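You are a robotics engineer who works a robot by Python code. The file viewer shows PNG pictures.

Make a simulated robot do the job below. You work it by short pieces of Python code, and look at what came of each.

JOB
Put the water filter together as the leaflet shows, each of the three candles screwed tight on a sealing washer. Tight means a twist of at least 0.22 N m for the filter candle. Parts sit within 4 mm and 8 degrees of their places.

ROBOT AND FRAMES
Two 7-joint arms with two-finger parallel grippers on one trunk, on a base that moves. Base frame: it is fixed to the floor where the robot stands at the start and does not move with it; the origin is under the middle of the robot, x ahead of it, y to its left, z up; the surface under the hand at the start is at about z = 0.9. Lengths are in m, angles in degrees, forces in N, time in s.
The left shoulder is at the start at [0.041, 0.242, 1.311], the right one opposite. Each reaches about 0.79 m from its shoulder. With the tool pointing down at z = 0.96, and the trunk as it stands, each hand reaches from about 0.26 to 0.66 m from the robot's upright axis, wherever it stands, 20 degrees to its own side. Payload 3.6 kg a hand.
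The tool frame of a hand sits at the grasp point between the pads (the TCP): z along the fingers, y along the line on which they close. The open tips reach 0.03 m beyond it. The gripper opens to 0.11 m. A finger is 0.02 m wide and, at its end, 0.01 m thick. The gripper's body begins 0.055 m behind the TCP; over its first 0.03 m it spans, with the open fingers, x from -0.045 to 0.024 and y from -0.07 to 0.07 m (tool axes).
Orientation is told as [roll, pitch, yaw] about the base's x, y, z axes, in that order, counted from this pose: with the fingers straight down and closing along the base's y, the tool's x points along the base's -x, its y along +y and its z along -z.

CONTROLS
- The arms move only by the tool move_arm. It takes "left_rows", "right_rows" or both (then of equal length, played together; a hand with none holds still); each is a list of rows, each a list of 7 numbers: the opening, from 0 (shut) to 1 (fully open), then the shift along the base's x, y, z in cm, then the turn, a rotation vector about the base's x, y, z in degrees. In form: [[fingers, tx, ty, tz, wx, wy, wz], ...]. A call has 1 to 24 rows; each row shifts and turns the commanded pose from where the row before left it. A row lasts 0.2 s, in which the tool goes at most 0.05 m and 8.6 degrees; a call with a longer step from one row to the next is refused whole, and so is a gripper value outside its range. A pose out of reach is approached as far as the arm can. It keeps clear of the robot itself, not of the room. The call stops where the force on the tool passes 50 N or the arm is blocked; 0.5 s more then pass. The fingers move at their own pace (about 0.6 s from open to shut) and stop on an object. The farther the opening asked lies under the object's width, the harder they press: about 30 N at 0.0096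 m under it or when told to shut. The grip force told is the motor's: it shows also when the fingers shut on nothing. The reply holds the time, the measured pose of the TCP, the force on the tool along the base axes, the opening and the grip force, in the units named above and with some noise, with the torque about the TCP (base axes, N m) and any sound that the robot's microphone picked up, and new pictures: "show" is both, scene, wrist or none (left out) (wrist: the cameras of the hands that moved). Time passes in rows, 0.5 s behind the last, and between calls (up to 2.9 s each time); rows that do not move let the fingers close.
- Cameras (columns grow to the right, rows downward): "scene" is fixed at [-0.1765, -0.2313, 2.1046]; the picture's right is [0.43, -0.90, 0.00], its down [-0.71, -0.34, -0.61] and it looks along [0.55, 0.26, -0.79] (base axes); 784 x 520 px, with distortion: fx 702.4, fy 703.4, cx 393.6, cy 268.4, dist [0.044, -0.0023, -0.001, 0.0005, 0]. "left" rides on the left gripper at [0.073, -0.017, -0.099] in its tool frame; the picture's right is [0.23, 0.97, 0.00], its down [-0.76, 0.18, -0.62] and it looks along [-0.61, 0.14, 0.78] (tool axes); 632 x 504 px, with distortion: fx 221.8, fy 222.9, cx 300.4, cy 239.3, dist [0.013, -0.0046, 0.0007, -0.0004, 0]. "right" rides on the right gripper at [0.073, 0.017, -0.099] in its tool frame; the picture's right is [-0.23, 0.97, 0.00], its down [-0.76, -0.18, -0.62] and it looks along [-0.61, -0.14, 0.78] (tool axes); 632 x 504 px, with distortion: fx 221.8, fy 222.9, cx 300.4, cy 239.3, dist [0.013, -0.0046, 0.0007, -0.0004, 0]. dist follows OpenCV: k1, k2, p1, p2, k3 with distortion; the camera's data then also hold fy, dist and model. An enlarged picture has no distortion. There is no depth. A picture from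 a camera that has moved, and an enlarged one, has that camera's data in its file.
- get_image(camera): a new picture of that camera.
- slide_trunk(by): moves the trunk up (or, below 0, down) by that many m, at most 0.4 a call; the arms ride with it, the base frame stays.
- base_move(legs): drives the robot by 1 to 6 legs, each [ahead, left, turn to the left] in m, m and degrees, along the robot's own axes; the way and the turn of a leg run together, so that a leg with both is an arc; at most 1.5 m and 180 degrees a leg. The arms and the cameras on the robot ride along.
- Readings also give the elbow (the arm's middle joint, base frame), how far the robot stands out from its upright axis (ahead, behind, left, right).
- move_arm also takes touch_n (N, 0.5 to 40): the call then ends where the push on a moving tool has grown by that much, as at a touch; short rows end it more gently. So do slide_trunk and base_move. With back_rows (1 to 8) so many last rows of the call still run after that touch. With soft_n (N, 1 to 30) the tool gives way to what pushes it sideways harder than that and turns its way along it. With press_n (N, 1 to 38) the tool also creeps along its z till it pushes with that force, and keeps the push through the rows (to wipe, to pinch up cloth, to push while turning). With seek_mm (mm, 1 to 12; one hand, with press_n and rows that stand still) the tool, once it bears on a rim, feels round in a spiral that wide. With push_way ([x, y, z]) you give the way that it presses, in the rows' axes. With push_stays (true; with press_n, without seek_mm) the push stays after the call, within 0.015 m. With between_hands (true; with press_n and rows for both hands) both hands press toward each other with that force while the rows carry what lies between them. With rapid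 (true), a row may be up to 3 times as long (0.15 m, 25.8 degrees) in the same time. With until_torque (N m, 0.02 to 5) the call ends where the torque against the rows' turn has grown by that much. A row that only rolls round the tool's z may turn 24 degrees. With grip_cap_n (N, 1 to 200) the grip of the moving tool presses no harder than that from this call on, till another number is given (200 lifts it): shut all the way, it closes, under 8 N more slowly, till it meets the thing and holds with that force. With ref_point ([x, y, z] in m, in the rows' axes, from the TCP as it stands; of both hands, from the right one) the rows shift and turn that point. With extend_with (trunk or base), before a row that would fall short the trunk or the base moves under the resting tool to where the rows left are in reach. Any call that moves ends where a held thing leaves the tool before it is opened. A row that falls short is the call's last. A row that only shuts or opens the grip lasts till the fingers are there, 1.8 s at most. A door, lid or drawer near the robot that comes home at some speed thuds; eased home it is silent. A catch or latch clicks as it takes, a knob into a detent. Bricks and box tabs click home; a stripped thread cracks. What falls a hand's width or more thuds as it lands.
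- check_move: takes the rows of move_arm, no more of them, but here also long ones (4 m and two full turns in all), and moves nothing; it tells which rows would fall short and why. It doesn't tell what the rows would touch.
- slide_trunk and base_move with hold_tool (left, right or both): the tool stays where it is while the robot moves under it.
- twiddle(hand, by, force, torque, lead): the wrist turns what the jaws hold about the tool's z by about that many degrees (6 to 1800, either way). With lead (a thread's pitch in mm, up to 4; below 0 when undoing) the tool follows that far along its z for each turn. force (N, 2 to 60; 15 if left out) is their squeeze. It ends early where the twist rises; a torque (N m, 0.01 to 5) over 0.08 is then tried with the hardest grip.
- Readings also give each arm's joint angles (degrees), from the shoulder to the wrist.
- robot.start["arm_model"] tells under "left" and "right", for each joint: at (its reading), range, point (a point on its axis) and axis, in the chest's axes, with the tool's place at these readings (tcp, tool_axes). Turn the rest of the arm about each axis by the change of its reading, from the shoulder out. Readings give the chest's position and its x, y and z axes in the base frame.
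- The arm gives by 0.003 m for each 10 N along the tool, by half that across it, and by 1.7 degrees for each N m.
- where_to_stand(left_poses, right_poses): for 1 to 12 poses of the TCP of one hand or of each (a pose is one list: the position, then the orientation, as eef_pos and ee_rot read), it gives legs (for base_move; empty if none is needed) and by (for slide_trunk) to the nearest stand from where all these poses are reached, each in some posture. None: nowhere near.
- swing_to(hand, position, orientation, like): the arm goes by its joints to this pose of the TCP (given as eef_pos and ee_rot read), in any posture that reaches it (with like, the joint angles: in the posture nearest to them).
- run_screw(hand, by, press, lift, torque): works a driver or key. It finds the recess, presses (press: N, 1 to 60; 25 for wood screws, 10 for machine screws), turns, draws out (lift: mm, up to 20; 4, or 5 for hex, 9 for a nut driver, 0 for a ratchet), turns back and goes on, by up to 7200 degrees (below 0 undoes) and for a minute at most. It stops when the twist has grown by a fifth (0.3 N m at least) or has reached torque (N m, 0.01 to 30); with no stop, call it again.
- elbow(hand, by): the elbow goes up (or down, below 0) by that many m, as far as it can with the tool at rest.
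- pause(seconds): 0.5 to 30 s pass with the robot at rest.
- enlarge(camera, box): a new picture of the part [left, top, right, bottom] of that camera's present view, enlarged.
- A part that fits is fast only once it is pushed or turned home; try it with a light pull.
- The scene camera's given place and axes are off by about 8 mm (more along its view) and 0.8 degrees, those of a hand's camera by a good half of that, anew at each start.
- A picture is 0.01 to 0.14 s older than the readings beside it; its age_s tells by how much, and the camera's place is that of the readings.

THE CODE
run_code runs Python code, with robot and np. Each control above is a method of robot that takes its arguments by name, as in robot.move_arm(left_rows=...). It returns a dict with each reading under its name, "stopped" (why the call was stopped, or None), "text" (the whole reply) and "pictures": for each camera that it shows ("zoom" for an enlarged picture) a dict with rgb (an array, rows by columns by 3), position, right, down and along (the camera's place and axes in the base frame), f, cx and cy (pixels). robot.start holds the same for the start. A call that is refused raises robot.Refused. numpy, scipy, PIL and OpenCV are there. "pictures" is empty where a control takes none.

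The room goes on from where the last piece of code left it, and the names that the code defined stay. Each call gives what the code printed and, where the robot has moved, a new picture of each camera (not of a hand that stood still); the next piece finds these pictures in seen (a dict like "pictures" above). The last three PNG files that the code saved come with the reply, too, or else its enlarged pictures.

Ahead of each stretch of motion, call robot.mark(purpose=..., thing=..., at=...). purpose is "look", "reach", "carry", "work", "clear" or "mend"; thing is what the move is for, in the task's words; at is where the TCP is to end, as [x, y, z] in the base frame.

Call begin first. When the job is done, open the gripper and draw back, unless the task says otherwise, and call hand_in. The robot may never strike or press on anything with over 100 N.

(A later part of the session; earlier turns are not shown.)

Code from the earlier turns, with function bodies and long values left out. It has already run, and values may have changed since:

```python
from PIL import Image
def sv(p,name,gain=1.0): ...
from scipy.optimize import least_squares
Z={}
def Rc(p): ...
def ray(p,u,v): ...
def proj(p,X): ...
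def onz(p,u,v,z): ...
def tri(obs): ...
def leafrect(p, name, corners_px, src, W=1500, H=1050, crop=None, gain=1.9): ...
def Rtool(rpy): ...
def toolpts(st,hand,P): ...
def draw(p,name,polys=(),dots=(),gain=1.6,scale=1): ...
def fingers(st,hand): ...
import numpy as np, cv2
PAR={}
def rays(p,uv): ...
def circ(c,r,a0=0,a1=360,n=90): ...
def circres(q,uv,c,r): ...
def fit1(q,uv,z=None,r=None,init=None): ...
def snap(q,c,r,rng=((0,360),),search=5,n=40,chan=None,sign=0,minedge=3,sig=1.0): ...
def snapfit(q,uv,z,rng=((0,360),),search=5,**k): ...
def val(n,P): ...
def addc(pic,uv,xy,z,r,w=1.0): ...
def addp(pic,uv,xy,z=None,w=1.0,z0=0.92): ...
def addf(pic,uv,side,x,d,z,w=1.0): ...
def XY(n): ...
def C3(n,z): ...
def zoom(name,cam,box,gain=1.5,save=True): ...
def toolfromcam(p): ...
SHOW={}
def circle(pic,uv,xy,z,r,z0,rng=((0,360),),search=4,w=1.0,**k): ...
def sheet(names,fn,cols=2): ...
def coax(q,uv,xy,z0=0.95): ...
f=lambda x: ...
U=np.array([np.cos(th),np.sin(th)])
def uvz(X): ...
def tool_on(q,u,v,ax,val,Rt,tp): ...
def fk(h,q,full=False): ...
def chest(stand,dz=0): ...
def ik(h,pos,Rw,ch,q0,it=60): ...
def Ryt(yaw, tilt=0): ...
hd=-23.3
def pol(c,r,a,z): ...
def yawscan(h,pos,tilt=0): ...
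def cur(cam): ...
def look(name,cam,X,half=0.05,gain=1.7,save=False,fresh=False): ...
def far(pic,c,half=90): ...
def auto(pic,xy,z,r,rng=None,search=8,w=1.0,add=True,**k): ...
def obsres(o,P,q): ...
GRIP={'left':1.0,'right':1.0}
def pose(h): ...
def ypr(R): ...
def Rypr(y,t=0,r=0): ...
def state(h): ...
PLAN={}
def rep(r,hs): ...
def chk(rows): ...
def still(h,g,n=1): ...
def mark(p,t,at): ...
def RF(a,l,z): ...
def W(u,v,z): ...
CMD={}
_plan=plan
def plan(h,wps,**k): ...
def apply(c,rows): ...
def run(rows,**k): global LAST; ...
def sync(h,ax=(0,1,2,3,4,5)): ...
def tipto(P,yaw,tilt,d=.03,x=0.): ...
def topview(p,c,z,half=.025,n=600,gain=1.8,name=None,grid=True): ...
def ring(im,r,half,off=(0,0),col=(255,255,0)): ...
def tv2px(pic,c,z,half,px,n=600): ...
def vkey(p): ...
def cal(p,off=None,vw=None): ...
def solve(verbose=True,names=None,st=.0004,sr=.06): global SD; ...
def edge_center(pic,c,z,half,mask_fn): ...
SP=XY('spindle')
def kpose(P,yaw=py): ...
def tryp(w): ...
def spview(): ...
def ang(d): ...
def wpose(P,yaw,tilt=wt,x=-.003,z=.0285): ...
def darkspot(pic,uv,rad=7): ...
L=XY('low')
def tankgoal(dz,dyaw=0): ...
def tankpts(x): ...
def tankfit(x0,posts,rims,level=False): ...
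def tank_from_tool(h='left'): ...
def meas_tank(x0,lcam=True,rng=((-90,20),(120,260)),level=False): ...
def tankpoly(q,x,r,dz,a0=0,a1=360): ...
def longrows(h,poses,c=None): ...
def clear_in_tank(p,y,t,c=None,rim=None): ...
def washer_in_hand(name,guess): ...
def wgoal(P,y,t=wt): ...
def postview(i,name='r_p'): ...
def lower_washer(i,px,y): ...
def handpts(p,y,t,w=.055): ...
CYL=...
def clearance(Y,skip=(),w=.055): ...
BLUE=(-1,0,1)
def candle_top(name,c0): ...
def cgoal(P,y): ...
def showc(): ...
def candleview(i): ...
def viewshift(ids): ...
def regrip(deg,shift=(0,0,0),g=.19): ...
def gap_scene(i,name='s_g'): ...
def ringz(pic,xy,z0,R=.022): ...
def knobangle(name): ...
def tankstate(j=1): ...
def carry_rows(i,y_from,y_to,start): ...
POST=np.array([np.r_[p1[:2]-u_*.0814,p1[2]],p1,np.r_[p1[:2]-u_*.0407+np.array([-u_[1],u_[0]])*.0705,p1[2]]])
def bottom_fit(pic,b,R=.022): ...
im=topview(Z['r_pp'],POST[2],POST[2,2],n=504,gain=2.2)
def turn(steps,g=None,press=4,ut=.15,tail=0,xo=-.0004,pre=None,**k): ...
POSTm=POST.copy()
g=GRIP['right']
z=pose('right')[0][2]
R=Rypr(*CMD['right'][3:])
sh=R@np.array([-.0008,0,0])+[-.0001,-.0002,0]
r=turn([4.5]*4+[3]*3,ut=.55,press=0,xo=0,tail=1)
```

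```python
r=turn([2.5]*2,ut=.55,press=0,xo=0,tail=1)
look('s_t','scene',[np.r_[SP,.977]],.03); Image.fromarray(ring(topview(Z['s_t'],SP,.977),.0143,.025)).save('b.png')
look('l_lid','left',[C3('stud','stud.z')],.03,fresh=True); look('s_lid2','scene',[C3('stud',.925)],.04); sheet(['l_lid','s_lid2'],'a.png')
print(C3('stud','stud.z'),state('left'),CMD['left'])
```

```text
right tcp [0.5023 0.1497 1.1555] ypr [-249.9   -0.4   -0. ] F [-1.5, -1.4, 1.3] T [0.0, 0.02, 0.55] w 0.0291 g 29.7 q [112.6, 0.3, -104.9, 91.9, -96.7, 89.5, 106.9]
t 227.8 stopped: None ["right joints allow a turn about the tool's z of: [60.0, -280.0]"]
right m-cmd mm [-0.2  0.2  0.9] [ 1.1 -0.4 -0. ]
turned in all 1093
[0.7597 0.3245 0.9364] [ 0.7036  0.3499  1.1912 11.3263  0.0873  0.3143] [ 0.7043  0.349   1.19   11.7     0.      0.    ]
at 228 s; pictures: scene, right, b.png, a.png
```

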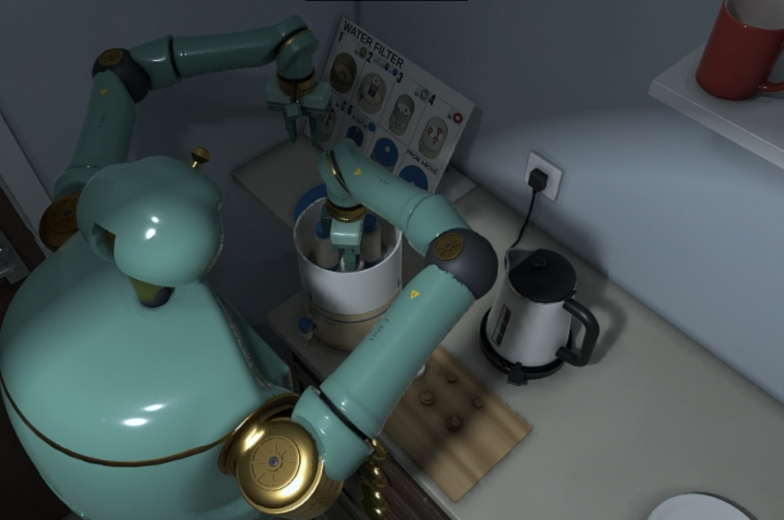

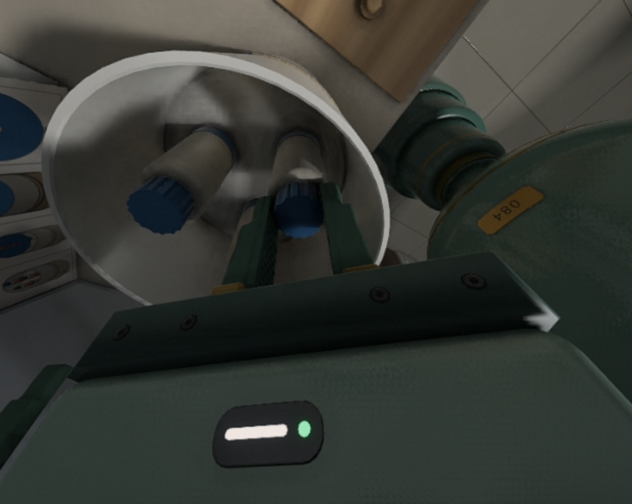

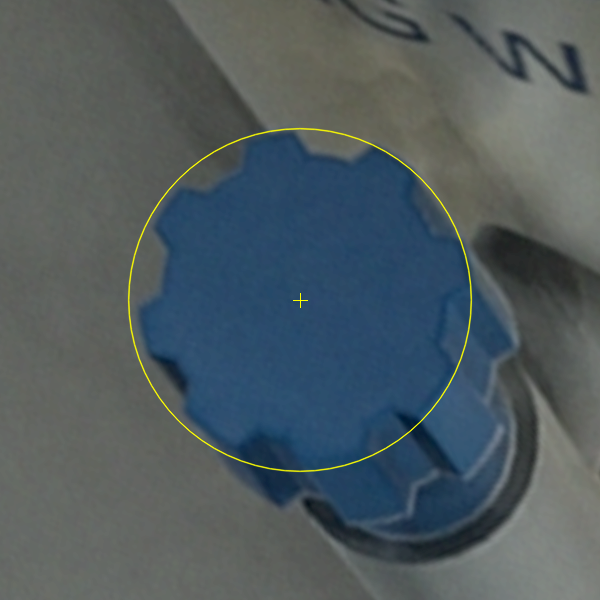

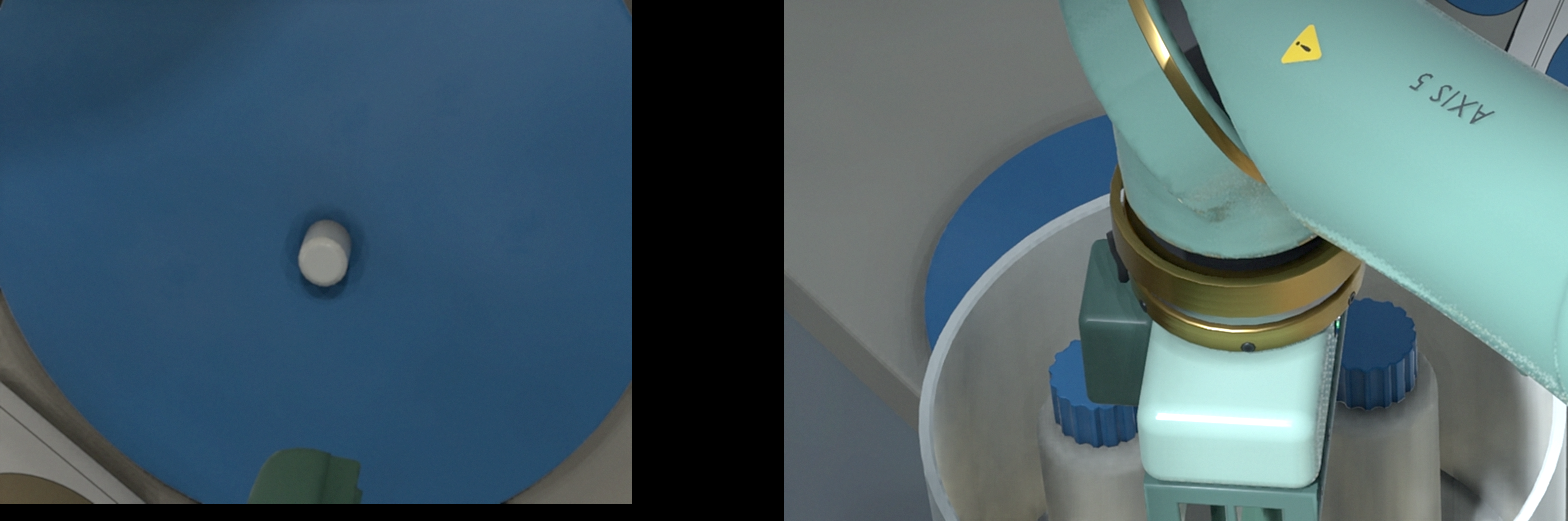

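```python
addp('l_lid',(322,263),'stud',w=1.5)
PAR.update({'lid.top':.912,'lid.R':.098,'lid.x':.76,'lid.y':.3245})
circle('s_lid',[(91,265),(360,67),(607,250),(540,385),(200,422)],'lid','lid.top','lid.R',.912,rng=((-55,115),),chan=BLUE,sign=-1)
circle('l1_lid',[(715-632,765-504),(930-632,932-504),(1169-632,735-504),(960-632,576-504)],'lid','lid.top','lid.R',.912,rng=((-110,80),),chan=BLUE,sign=-1)
circle('l4_lid',[(697-632,740-504),(945-632,510-504),(1216-632,760-504),(970-632,994-504)],'lid','lid.top','lid.R',.912,rng=((-30,100),),chan=BLUE,sign=-1)
circle('r1_lid',[(587,630-504),(450,534-504),(150,989-504),(25,915-504),(420,885-504)],'lid','lid.top','lid.R',.912,rng=((-50,110),),chan=BLUE,sign=-1)
solve(names=['lid','stud','peg3'],st=.0007)
ST=XY('stud'); print('stud base',coax(cal(Z['s_lid']),[(329,238),(337,245),(346,247),(356,244),(363,236)],ST,.92), coax(cal(Z['r1_lid']),[(287,810-504),(295,795-504),(312,789-504),(293,820-504)],ST,.92))
print('stud top r',fit1(cal(Z['l_lid']),[(298,262),(322,286),(347,262),(322,240)],z=PAR['stud.z']))
LK=XY('lidknob'); q=cal(Z['r9_k'])
print('knob top r',coax(q,[(1030-632,385),(990-632,455),(940-632,490),(800-632,490)],LK,.933))
print('knob head lower edge',coax(q,[(782-632,410),(815-632,340),(880-632,290),(950-632,277)],LK,.926))
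print('knob foot',coax(q,[(788-632,330),(810-632,280),(865-632,247)],LK,.908))
```

```text
scene t mm [ 7.1  0.3 11. ] +- [1.8 1.7 1.6] deg [-0.07  0.57  1.08]
left t mm [ 0.8 -0.7 -8.1] +- [0.3 0.7 1. ] deg [-0.04 -0.1   0.07]
right t mm [0.3 1.4 3. ] +- [0.3 0.7 0.9] deg [-0.16  0.32  0.24]
cost 86.2 bad [('l_tank', 'ccorner', 1.8), ('s1_a', 'candle3_top', 1.5), ('l1_kn', 'tapknob', 2.2), ('s_b1', 'lidknob', 1.5)] view shifts mm [0.8, 1.2, 0.6, 0.1, 0.6, 0.2, 0.8, 0.9, 0.6, 0.2, 0.3, 1.2, 0.0, 1.0]
lid.R 0.0974(0.3); lid.top 0.9113(1.5); lid.x 0.7604(0.9); lid.y 0.3248(0.5); lidknob.x 0.4517(0.6); lidknob.y 0.0022(0.5); lidknob.z 0.9339(1.3); peg3.x 0.4373(0.5); peg3.y 0.0246(0.4); peg3.z 0.9241(1.2); stud.x 0.7603(0.9); stud.y 0.3248(0.5); stud.z 0.9358(1.5)
stud base (array([0.9208, 0.0066]), np.float64(0.7)) (array([0.922 , 0.0069]), np.float64(1.7))
stud top r (array([0.761 , 0.3255, 0.9358]), np.float64(0.006349065573942487))
knob top r (array([0.9346, 0.0185]), np.float64(4.0))
knob head lower edge (array([0.9276, 0.0172]), np.float64(1.2))
knob foot (array([0.9073, 0.0114]), np.float64(0.3))
at 228 s; pictures: none, as the robot has not moved
```

```python
CMD['right'][4]=-.3; CMD['right'][2]=1.155
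c0=CMD['right'][:3].copy(); y_=CMD['right'][3]; GRIP['right']=.40; yN=-238
gN=np.r_[LK,.9555]
rr=still('right',.40,1)+plan('right',[(c0+[0,0,.03],y_,0,.42),(W(.404,.29,1.208),y_+2,0,.45),(W(.408,.19,1.17),yN-4,0,.5),(np.r_[LK,1.08],yN,0,.5),(gN+[0,0,.008],yN,0,.48)])+[[.48,0,0,-.8,0,0,0]]+still('right',.48,1)+still('right',.26,1)
print(np.array([np.r_[uvz(y),y[3:5],clearance(y)['stack'],clearance(y)['kettle']] for y in PLAN['right']]))
yL=hd+37; gS=np.r_[ST,.9532]
rl=plan('left',[(gS+np.r_[-.01*U,.09],yL,0,.3),(gS+[0,0,.008],yL,0,.27)],v=.03)+[[.27,0,0,-.8,0,0,0]]+still('left',.27,1)+still('left',.03,1)
rl=[[GRIP['left']]+[0.]*6]*(len(rr)-len(rl))+rl
chk({'right':rr,'left':rl})
```

```text
[[   0.402     0.336     1.155  -251.0442   -0.3       0.0052    0.1552]
 [   0.402     0.336     1.177  -251.0442   -0.0495    0.0051    0.1556]
 [   0.403     0.315     1.202  -250.1943    0.        0.0232    0.1672]
 [   0.404     0.28      1.207  -248.4948    0.        0.0285    0.1725]
 [   0.405     0.244     1.2    -246.4526    0.        0.0214    0.1642]
 [   0.406     0.21      1.187  -244.1585    0.        0.0312    0.1428]
 [   0.409     0.188     1.161  -241.2531    0.        0.0473    0.1262]
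 [   0.412     0.183     1.125  -239.1748    0.        0.0313    0.0903]
 [   0.414     0.181     1.089  -238.064     0.        0.0261    0.0582]
 [   0.414     0.181     1.053  -238.        0.        0.0262    0.0581]
 [   0.414     0.181     1.016  -238.        0.        0.0262    0.0581]
 [   0.414     0.181     0.98   -238.        0.        0.0262    0.0581]
 [   0.414     0.181     0.964  -238.        0.        0.0262    0.0581]]
{'right': 16, 'left': 16} every row is in reach
at 228 s; pictures: scene
```

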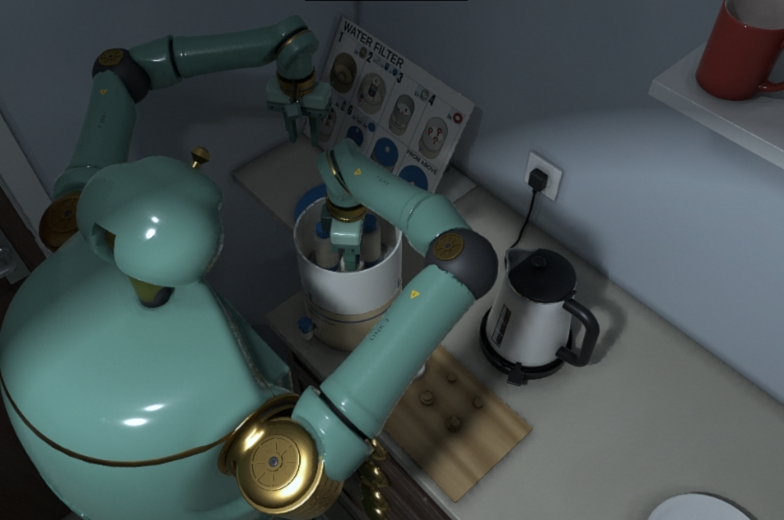

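```python
mark('reach','lid and lid knob',gS)
r=run({'right':rr,'left':rl})
look('l28','left',[np.r_[ST,.93]],.025); look('r28','right',[np.r_[LK,.93]],.028)
look('s28','scene',[np.r_[L,1.148],np.r_[L,1.08]],.1)
Image.fromarray(np.hstack([ring(topview(Z['l28'],ST,PAR['stud.z'],n=500,gain=2.2),.0065,.025),ring(topview(Z['r28'],LK,PAR['lidknob.z']-.001,n=500),.018,.025)])).save('a.png')
q=cal(Z['s28']); e,c,rr_=snapfit(q,proj(q,circ([*L,1.1483],.0959,0,300,6)),1.1483,((-90,100),(120,260)),6,sign=-1); print('rim',c,rr_); SHOW['s28']=[e]; sheet(['s28'],'b.png',1)
print([onz(q,*uv,1.1418) for uv in[]])
```

```text
right tcp [0.4519 0.0009 0.9556] ypr [-237.9   -0.3   -0.1] F [-0.5, 0.6, -0.5] T [0.0, 0.0, -0.01] w 0.0345 g 17.9 q [92.8, 21.6, -121.3, 103.2, -117.5, 69.7, 99.5]
left tcp [0.7595 0.3254 0.9534] ypr [13.3  0.1  0.3] F [0.6, 0.3, 0.2] T [-0.08, -0.04, -0.02] w 0.0121 g 24.2 q [76.3, 39.2, -92.7, 63.1, -121.0, 86.0, -143.1]
t 231.8 stopped: None ["left joints allow a turn about the tool's z of: [30.0, -330.0]", "right joints allow a turn about the tool's z of: [100.0, -280.0]"]
right m-cmd mm [ 0.2 -1.4  0.1] [ 0.1 -0.3 -0.1]
left m-cmd mm [-0.8  0.5  0.2] [-0.4  0.1  0.3]
rim [0.5411 0.1756 1.1483] 0.09586240455435252
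[]
at 232 s; pictures: scene, right, left, a.png, b.png
```

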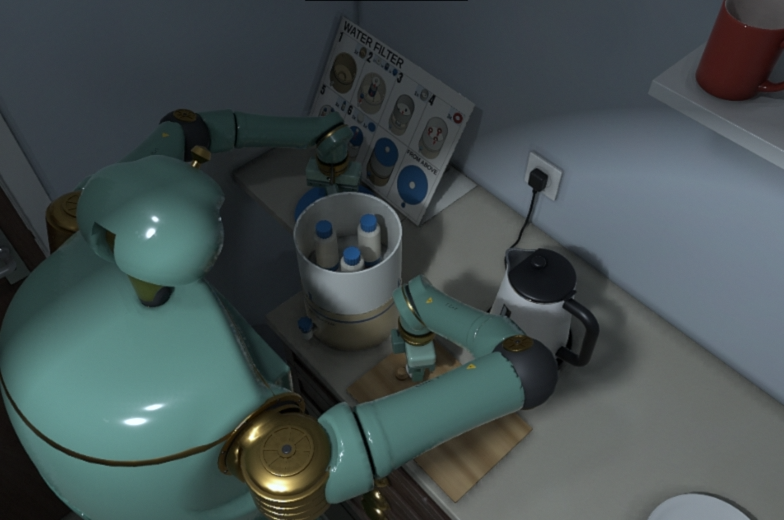

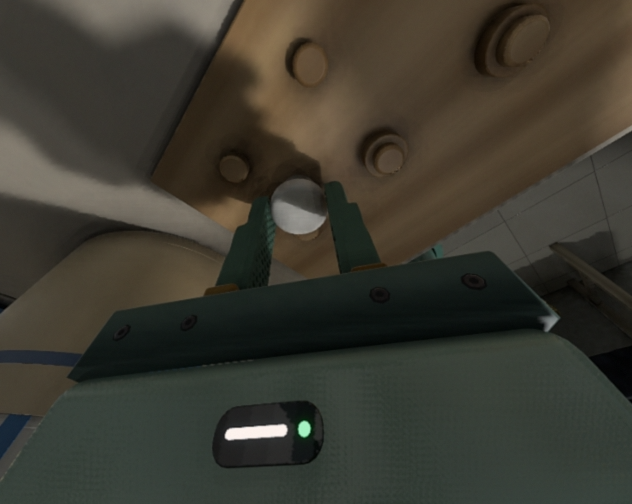

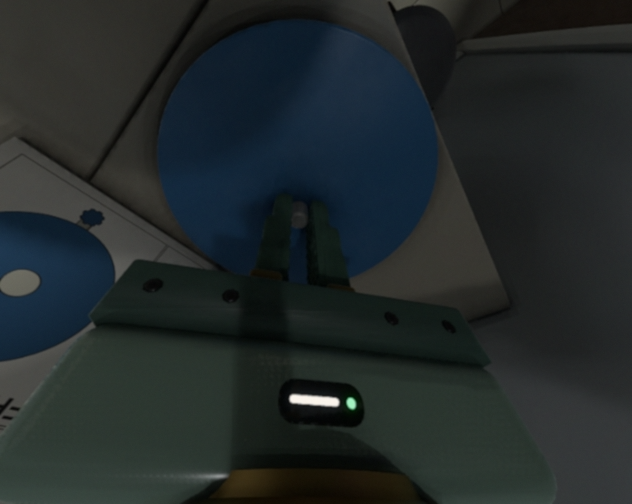

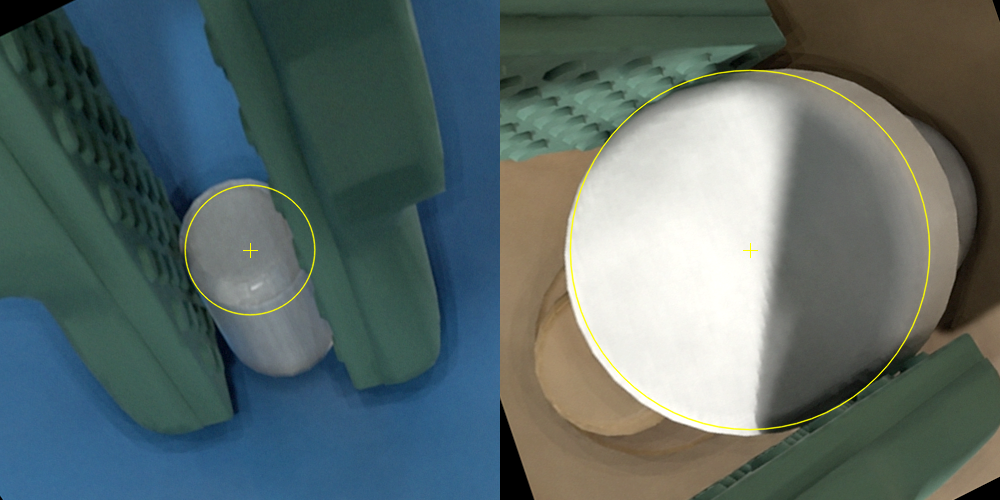

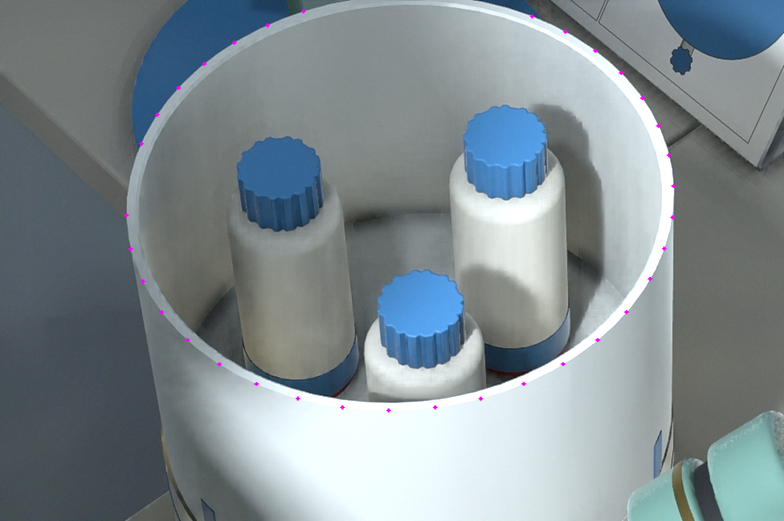

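```python
tops=[onz(q,*uv,1.1418) for uv in[(505,137),(279,169),(421,304)]]; print(np.array(tops),[np.linalg.norm(tops[i]-tops[i-1]) for i in range(3)],np.mean(tops,0))
RIM=c.copy(); tp,Rt=pose('left'); loff=Rt.T@(np.r_[ST+[.0005,.0005],PAR['lid.top']]-tp); print(loff)
tp,Rt=pose('right'); noff=Rt.T@(np.r_[LK+[-.0003,.0003],PAR['lidknob.z']]-tp); print(noff)
yL2=hd+25
def lgoal(P,y): return np.array(P)-Ryt(y,0)@loff-np.array([-.0005,.0008,0])
c0=CMD['left'][:3].copy()
mark('carry','lid',lgoal([*RIM[:2],1.1513],yL2))
rows=plan('left',[(c0+[0,0,.04],yL,0,None),(lgoal(W(.555,.59,1.11),yL),yL,0,None),(lgoal(W(.53,.555,1.182),yL),yL-3,0,None),(lgoal(W(.46,.43,1.195),yL),yL2+3,0,None),(lgoal([*RIM[:2],1.176],yL2),yL2,0,None)],v=.033)
B_=np.array([y[:3]+Ryt(y[3],0)@loff for y in PLAN['left']]); print(np.c_[[uvz(b) for b in B_],np.maximum(np.linalg.norm(B_[:,:2]-L,axis=1)-.0974-.096,B_[:,2]-.0095-1.1483)]); chk({'left':rows})
r=run({'left':rows})
look('s29','scene',[np.r_[L,1.18],np.r_[L,1.12]],.11,1.5,True);
```

```text
[[0.5846 0.1558 1.1418]
 [0.5383 0.2227 1.1418]
 [0.5035 0.1493 1.1418]] [np.float64(0.08137268364859228), np.float64(0.08135376369503022), np.float64(0.08118883664982712)] [0.5421 0.1759 1.1418]
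[-0.0013 -0.0006  0.0421]
[-0.0016 -0.0005  0.0217]
[[0.571  0.599  0.911  0.0731]
 [0.571  0.599  0.93   0.0731]
 [0.571  0.599  0.961  0.073 ]
 [0.57   0.599  0.992  0.0718]
 [0.568  0.597  1.023  0.0693]
 [0.564  0.595  1.053  0.0658]
 [0.56   0.592  1.084  0.0612]
 [0.555  0.589  1.114  0.0555]
 [0.548  0.581  1.143  0.0452]
 [0.539  0.568  1.17   0.0293]
 [0.525  0.545  1.184  0.0266]
 [0.51   0.519  1.189  0.0314]
 [0.495  0.492  1.192  0.0344]
 [0.48   0.464  1.194  0.0362]
 [0.465  0.437  1.195  0.0371]
 [0.45   0.411  1.192  0.0342]
 [0.435  0.386  1.182  0.0237]
 [0.428  0.375  1.176  0.0182]]
{'left': 17} every row is in reach
left tcp [0.5404 0.1759 1.2178] ypr [ 1.6 -0.1  0.4] F [0.6, -0.4, -2.5] T [0.03, -0.01, 0.03] w 0.0121 g 23.5 q [104.4, 30.3, -85.1, 107.3, -118.9, 120.5, -118.1]
t 235.7 stopped: None ["left joints allow a turn about the tool's z of: [60.0, -320.0]"]
left m-cmd mm [ 0.1  0.5 -0.4] [-0.1 -0.1  0.4]
at 236 s; pictures: scene, left, s29.png
```

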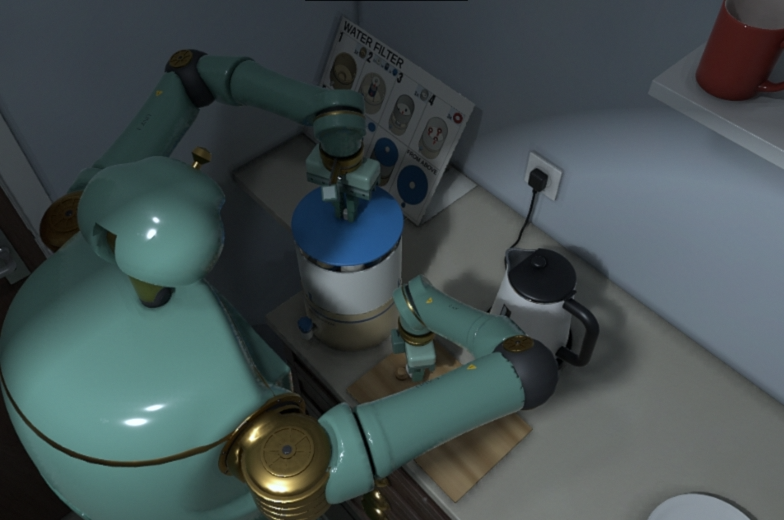

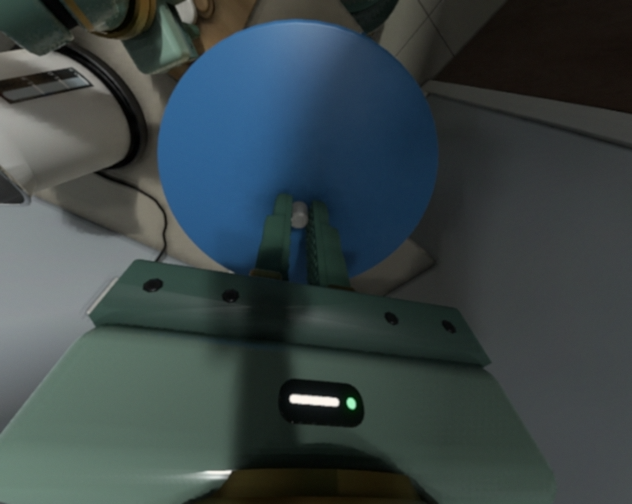

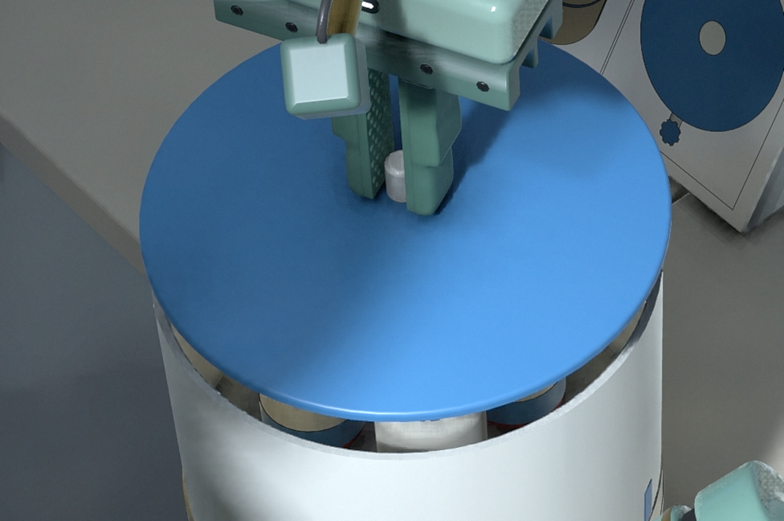

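```python
q=cal(Z['s29']); zl=CMD['left'][2]-.0421
e=snap(q,np.r_[RIM[:2],zl],.0974,((-70,-15),(60,110)),8,50,chan=BLUE,sign=-1)
s=least_squares(lambda x: circres(q,e,[x[0],x[1],zl],.0974),RIM[:2],x_scale=.001,loss='cauchy'); print(s.x,RIM,np.median(np.abs(s.fun)))
tp,Rt=pose('left'); print(tp+Rt@loff)
d=RIM[:2]-(s.x*.6+.4*(tp+Rt@loff)[:2]); print(d); g=GRIP['left']
r=run({'left':[[g,d[0]*100,d[1]*100,-.6,0,0,0],[g,0,0,-.5,0,0,0]]+[[g,0,0,-.3,0,0,0]]*7},touch_n=5)
look('s29','scene',[np.r_[L,1.16],np.r_[L,1.12]],.11,1.5,True);
```

```text
[0.5426 0.1755] [0.5411 0.1756 1.1483] 0.22417872350718937
[0.5418 0.1757 1.1756]
[-0.0011  0.0001]
left tcp [0.5399 0.1764 1.193 ] ypr [1.5 0.1 0.3] F [0.2, -0.3, -1.5] T [-0.02, 0.01, 0.0] w 0.0121 g 24.1 q [101.4, 30.8, -86.1, 108.8, -120.3, 117.6, -116.1]
t 238.0 stopped: stopped in row 9 (left hand): the force on the tool changed by as much as was asked; the commanded pose now lies on the row's line, as far along as the tool got ["left joints allow a turn about the tool's z of: [60.0, -310.0]", "stopped in row 9 (left hand): the force on the tool changed by as much as was asked; the commanded pose now lies on the row's line, as far along as the tool got"]
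left m-cmd mm [0.7 0.9 0. ] [-0.2  0.1  0.3]
at 238 s; pictures: scene, left, s29.png
```

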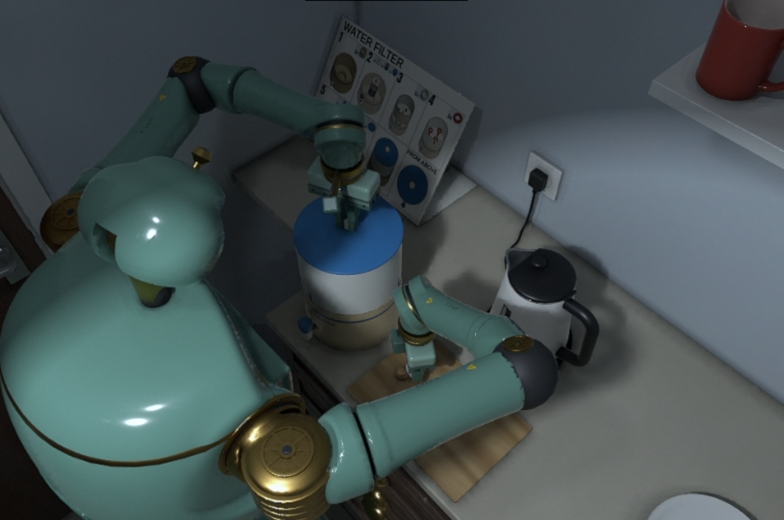

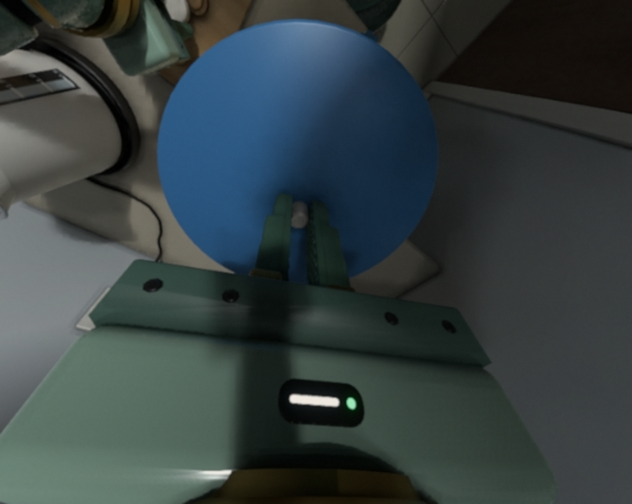

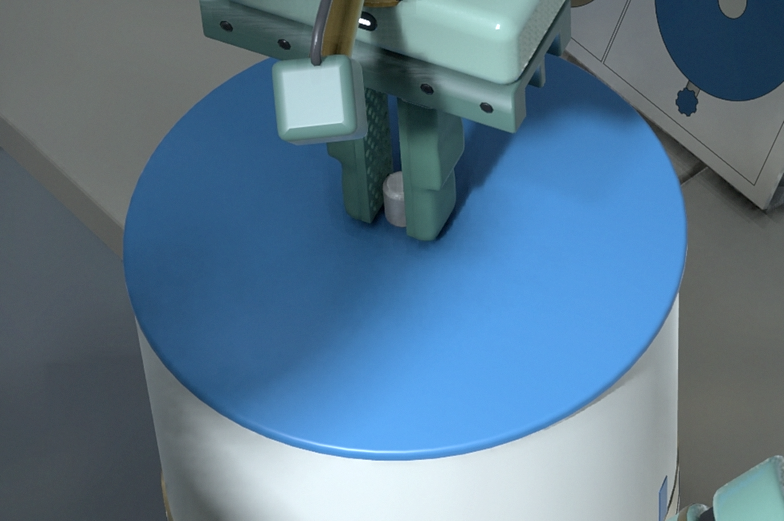

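```python
import inspect
from PIL import Image
r=robot.get_image(camera='scene'); Image.fromarray(r['pictures']['scene']['rgb']).save('a_scene.png')
r=robot.get_image(camera='left'); Image.fromarray(r['pictures']['left']['rgb']).save('a_left.png')
r=robot.get_image(camera='right'); Image.fromarray(r['pictures']['right']['rgb']).save('a_right.png')
print(r['text'])
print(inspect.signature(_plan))
print(CYL)
```

```text
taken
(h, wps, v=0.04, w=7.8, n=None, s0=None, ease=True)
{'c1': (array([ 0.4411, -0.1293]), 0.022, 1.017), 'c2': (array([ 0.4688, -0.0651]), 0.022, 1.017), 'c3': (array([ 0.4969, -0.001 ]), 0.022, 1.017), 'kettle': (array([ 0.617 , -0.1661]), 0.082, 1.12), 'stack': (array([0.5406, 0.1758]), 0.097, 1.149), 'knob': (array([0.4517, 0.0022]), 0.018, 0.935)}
at 238 s; pictures: a_scene.png, a_left.png, a_right.png
```

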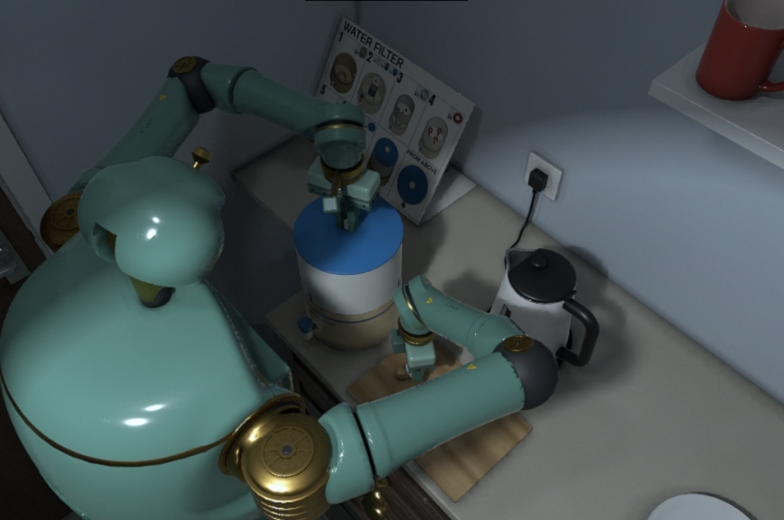

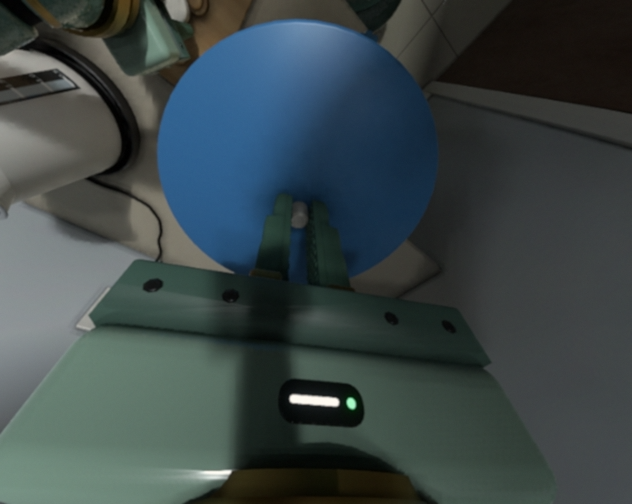

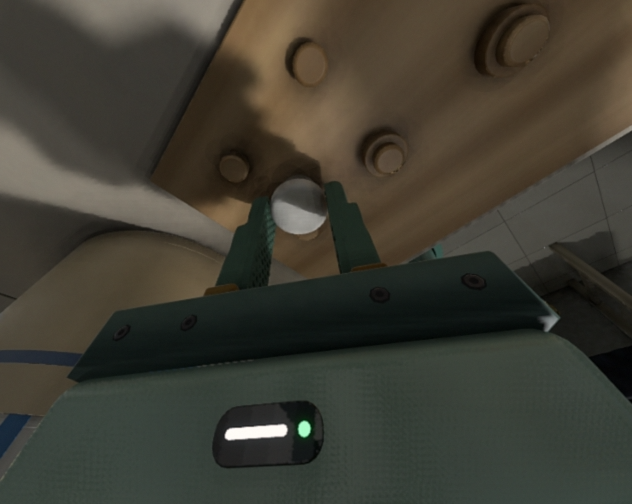

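```python
c=CMD['left'].copy()
park=RF(.45,.33,1.25); print(park)
rows=still('left',.28,2)+plan('left',[(c[:3]+[0,0,.035],c[3],0,.28),(park,hd+35,0,.4)])
print(len(rows)); chk({'left':rows})
print(np.round(PLAN['left'],3))
```

```text
[0.6675 0.3648 1.25  ]
10
{'left': 10} every row is in reach
[[ 0.539  0.175  1.193  1.7    0.     0.     0.03 ]
 [ 0.539  0.175  1.216  1.7    0.     0.     0.195]
 [ 0.551  0.193  1.24   2.641  0.     0.     0.346]
 [ 0.572  0.224  1.245  4.291  0.     0.     0.375]
 [ 0.594  0.256  1.248  5.953  0.     0.     0.388]
 [ 0.615  0.287  1.249  7.618  0.     0.     0.395]
 [ 0.637  0.319  1.25   9.284  0.     0.     0.398]
 [ 0.658  0.351  1.25  10.95   0.     0.     0.4  ]
 [ 0.668  0.365  1.25  11.7    0.     0.     0.4  ]]
at 238 s; pictures: scene
```

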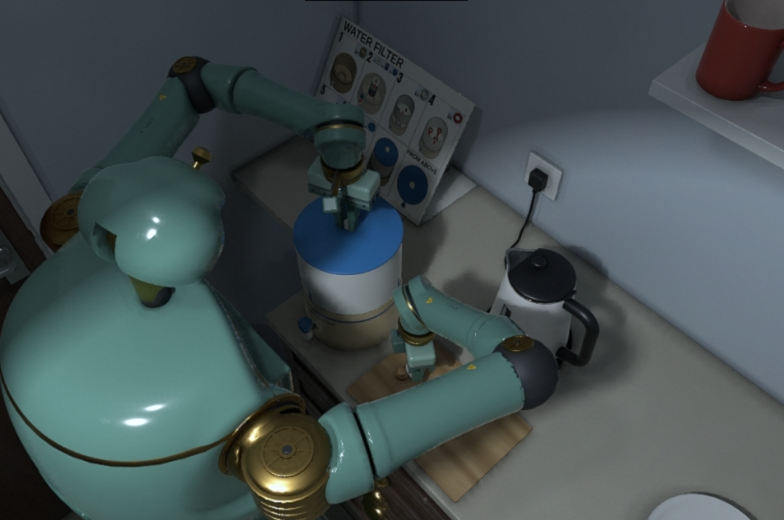

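```python
park=RF(.42,.34,1.255)
rows=still('left',.28,2)+plan('left',[(c[:3]+[0,0,.035],c[3],0,.28),(park,hd+35,0,.4)],s0=c.copy())
for r_ in rows[2:]: r_[0]=max(r_[0],.28)
chk({'left':rows})
mark('clear','lid',park)
run({'left':rows})
S0=np.array([RIM[0],RIM[1],1.168])
look('lid1','scene',[S0],half=.12,gain=1.5,save=True,fresh=True)
look('stud1','scene',[S0],half=.02,gain=1.6,save=True)
```

```text
{'left': 10} every row is in reach
left tcp [0.6443 0.3869 1.2563] ypr [11.2  0.1  0.2] F [0.0, 0.2, 0.9] T [-0.01, 0.02, 0.03] w 0.0437 g 0.1 q [118.6, 63.0, -97.1, 105.0, -120.4, 127.9, -148.2]
t 240.7 stopped: None ["left joints allow a turn about the tool's z of: [20.0, -340.0]"]
left m-cmd mm [0.4 1.  1.3] [-0.5  0.1  0.2]
at 241 s; pictures: scene, left, lid1.png, stud1.png
```

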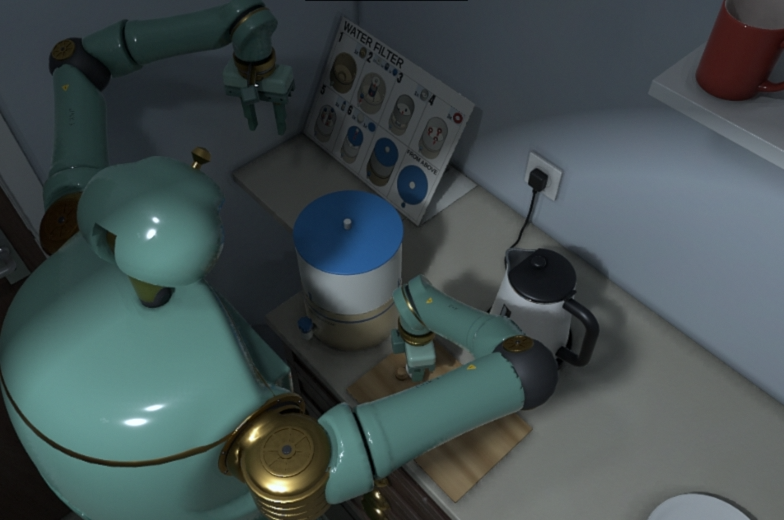

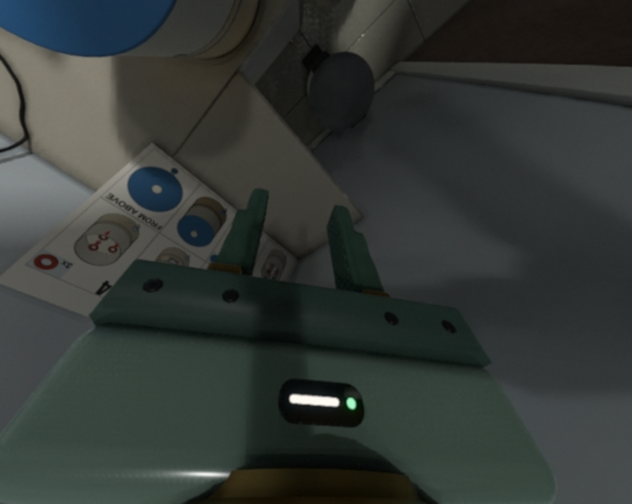

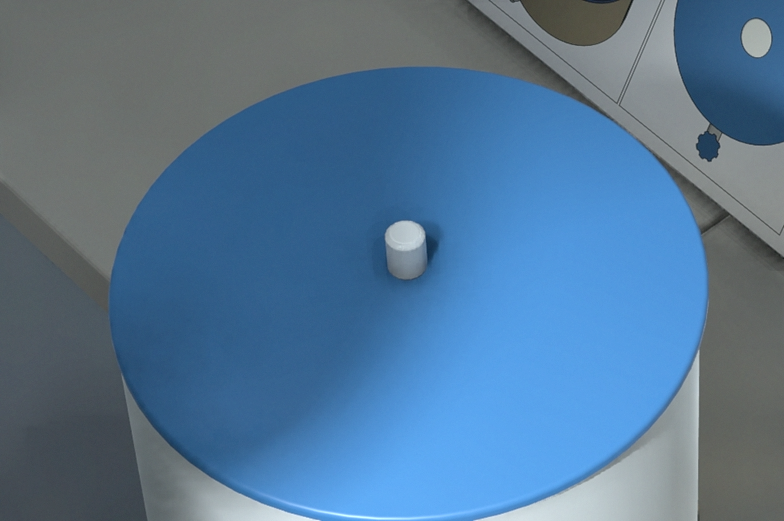

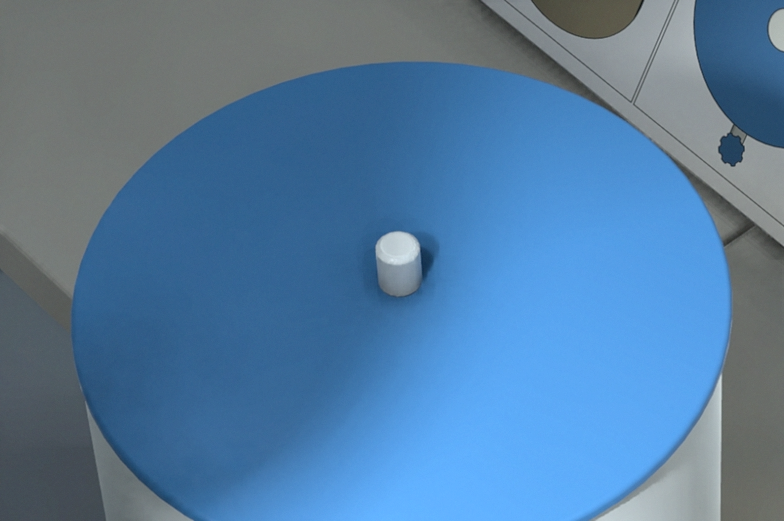

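```python
q=cal(Z['stud1'])
print('top',onz(q,np.array([[398.,246.]]),1.1755), 'base', onz(q,np.array([[400.,279.]]),1.161))
print(proj(q,[[RIM[0],RIM[1],1.1755],[RIM[0],RIM[1],1.161]]))
r=robot.enlarge(camera='scene',box=[300,90,440,200]); im=r['pictures']['zoom']['rgb']; Image.fromarray((255*np.clip(im/255*1.7,0,1)**.85).astype(np.uint8)).save('lf.png')
r=robot.enlarge(camera='scene',box=[325,10,485,170]); im=r['pictures']['zoom']['rgb']; Image.fromarray((255*np.clip(im/255*1.7,0,1)**.85).astype(np.uint8)).save('lf2.png')
tv=topview(Z['stud1'],RIM[:2],1.1755,half=.02,n=600,gain=1.5); ring(tv,.0065,.02); Image.fromarray(tv).save('tv.png')
```

```text
Traceback (most recent call last):
  File "code114", line 2, in <module>
    print('top',onz(q,np.array([[398.,246.]]),1.1755), 'base', onz(q,np.array([[400.,279.]]),1.161))
                ~~~^^^^^^^^^^^^^^^^^^^^^^^^^^^^^^^^^^
TypeError: onz() missing 1 required positional argument: 'z'
at 241 s; pictures: none, as the robot has not moved
```

```python
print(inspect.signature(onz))
print('top',onz(q,398.,246.,1.1755), 'base', onz(q,400.,279.,1.161))
print(proj(q,[[RIM[0],RIM[1],1.1755],[RIM[0],RIM[1],1.161]]))
r=robot.enlarge(camera='scene',box=[300,90,440,200]); im=r['pictures']['zoom']['rgb']; Image.fromarray((255*np.clip(im/255*1.7,0,1)**.85).astype(np.uint8)).save('lf.png')
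r=robot.enlarge(camera='scene',box=[295,10,485,225]); im=r['pictures']['zoom']['rgb']; Image.fromarray((255*np.clip(im/255*1.7,0,1)**.85).astype(np.uint8)).save('lf2.png')
tv=topview(Z['stud1'],RIM[:2],1.1755,half=.02,n=600,gain=1.5); ring(tv,.0065,.02); Image.fromarray(tv).save('tv.png')
```

```text
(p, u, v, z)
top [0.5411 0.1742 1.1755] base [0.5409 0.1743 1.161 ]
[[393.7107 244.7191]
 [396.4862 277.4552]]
at 241 s; pictures: lf.png, lf2.png, tv.png
```

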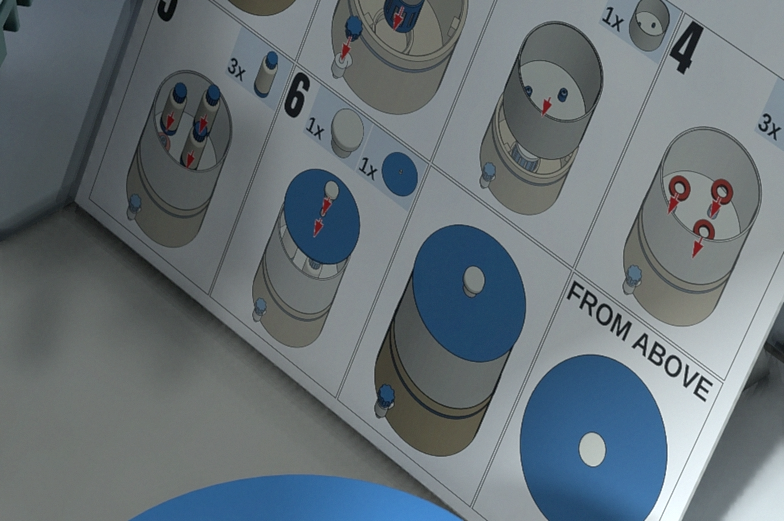

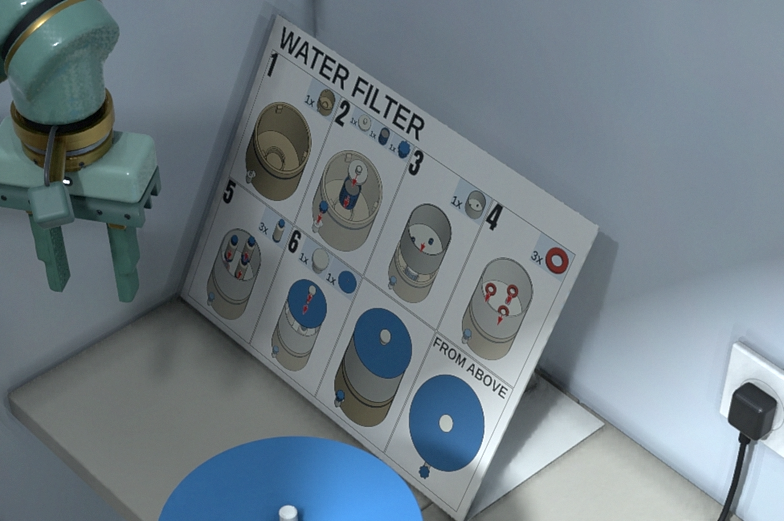

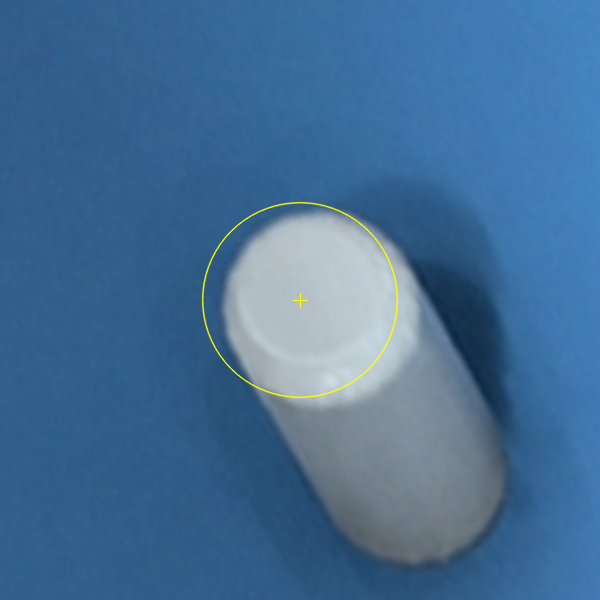

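```python
STUD=np.array([.5413,.1746]); yK=-180.
ko=np.array([-.0008,-.0005,0])
def tcp_for(xy,z,yaw): 
    o=Ryt(yaw,0)@ko; return np.array([xy[0]-o[0],xy[1]-o[1],z])
c=CMD['right'].copy()
hov=tcp_for(STUD,1.254,yK)
rows=plan('right',[(c[:3]+[0,0,.03],c[3],0,None),([c[0],c[1],1.12],c[3],0,None),([.464,.026,1.238],-215,0,None),(hov,yK,0,None)])
print(len(rows)); chk({'right':rows}); P=PLAN['right']; print(np.round(P,3))
CYL['stack']=(np.array([.541,.175]),.099,1.155)
print(clearance(P,skip=('c1','c2','c3','knob')))
print(np.round(np.c_[np.linalg.norm(P[:,:2]-STUD,axis=1),P[:,2]-.0482],3))
```

```text
14
{'right': 14} every row is in reach
[[   0.452    0.002    0.956 -238.       0.       0.       0.26 ]
 [   0.452    0.002    0.979 -238.       0.       0.       0.26 ]
 [   0.452    0.002    1.018 -238.       0.       0.       0.26 ]
 [   0.452    0.002    1.056 -238.       0.       0.       0.26 ]
 [   0.452    0.002    1.095 -238.       0.       0.       0.26 ]
 [   0.452    0.003    1.134 -237.496    0.       0.       0.26 ]
 [   0.454    0.006    1.172 -232.869    0.       0.       0.26 ]
 [   0.457    0.013    1.208 -225.604    0.       0.       0.26 ]
 [   0.462    0.022    1.233 -218.042    0.       0.       0.26 ]
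 [   0.469    0.035    1.242 -210.481    0.       0.       0.26 ]
 [   0.481    0.058    1.247 -202.919    0.       0.       0.26 ]
 [   0.498    0.09     1.251 -195.386    0.       0.       0.26 ]
 [   0.516    0.124    1.253 -188.628    0.       0.       0.26 ]
 [   0.534    0.159    1.254 -182.578    0.       0.       0.26 ]
 [   0.542    0.174    1.254 -180.       0.       0.       0.26 ]]
{'kettle': 0.0581, 'stack': 0.0257}
[[0.194 0.907]
 [0.194 0.931]
 [0.194 0.969]
 [0.194 1.008]
 [0.194 1.047]
 [0.194 1.086]
 [0.19  1.124]
 [0.182 1.16 ]
 [0.172 1.185]
 [0.157 1.194]
 [0.131 1.199]
 [0.095 1.203]
 [0.056 1.205]
 [0.018 1.206]
 [0.001 1.206]]
at 241 s; pictures: scene
```

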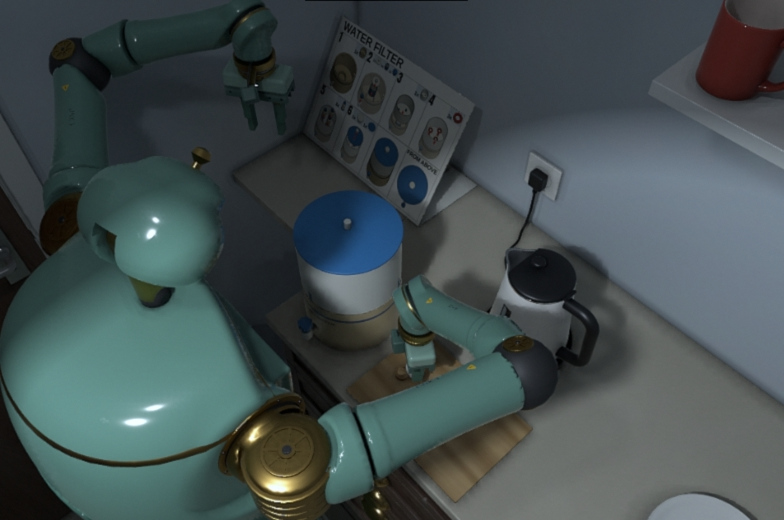

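```python
mark('carry','lid knob',tcp_for(STUD,1.209,yK))
run({'right':rows})
look('k1','scene',[[*STUD,1.19]],half=.03,gain=1.6,save=True,fresh=True)
look('k2','right',[[*STUD,1.1755],[*STUD,1.225]],half=.025,gain=1.8,save=True,fresh=True)
```

```text
right tcp [0.5421 0.1734 1.254 ] ypr [-180.    -0.1   -0.1] F [0.9, 0.2, 0.2] T [0.03, 0.03, 0.0] w 0.0345 g 18.0 q [122.7, -8.1, -102.6, 71.5, -88.7, 102.3, 19.7]
t 244.1 stopped: None ["right joints allow a turn about the tool's z of: [150.0, -190.0]"]
right m-cmd mm [ 0.  -0.7 -0. ] [ 0.  -0.1 -0.1]
at 244 s; pictures: scene, right, k1.png, k2.png
```

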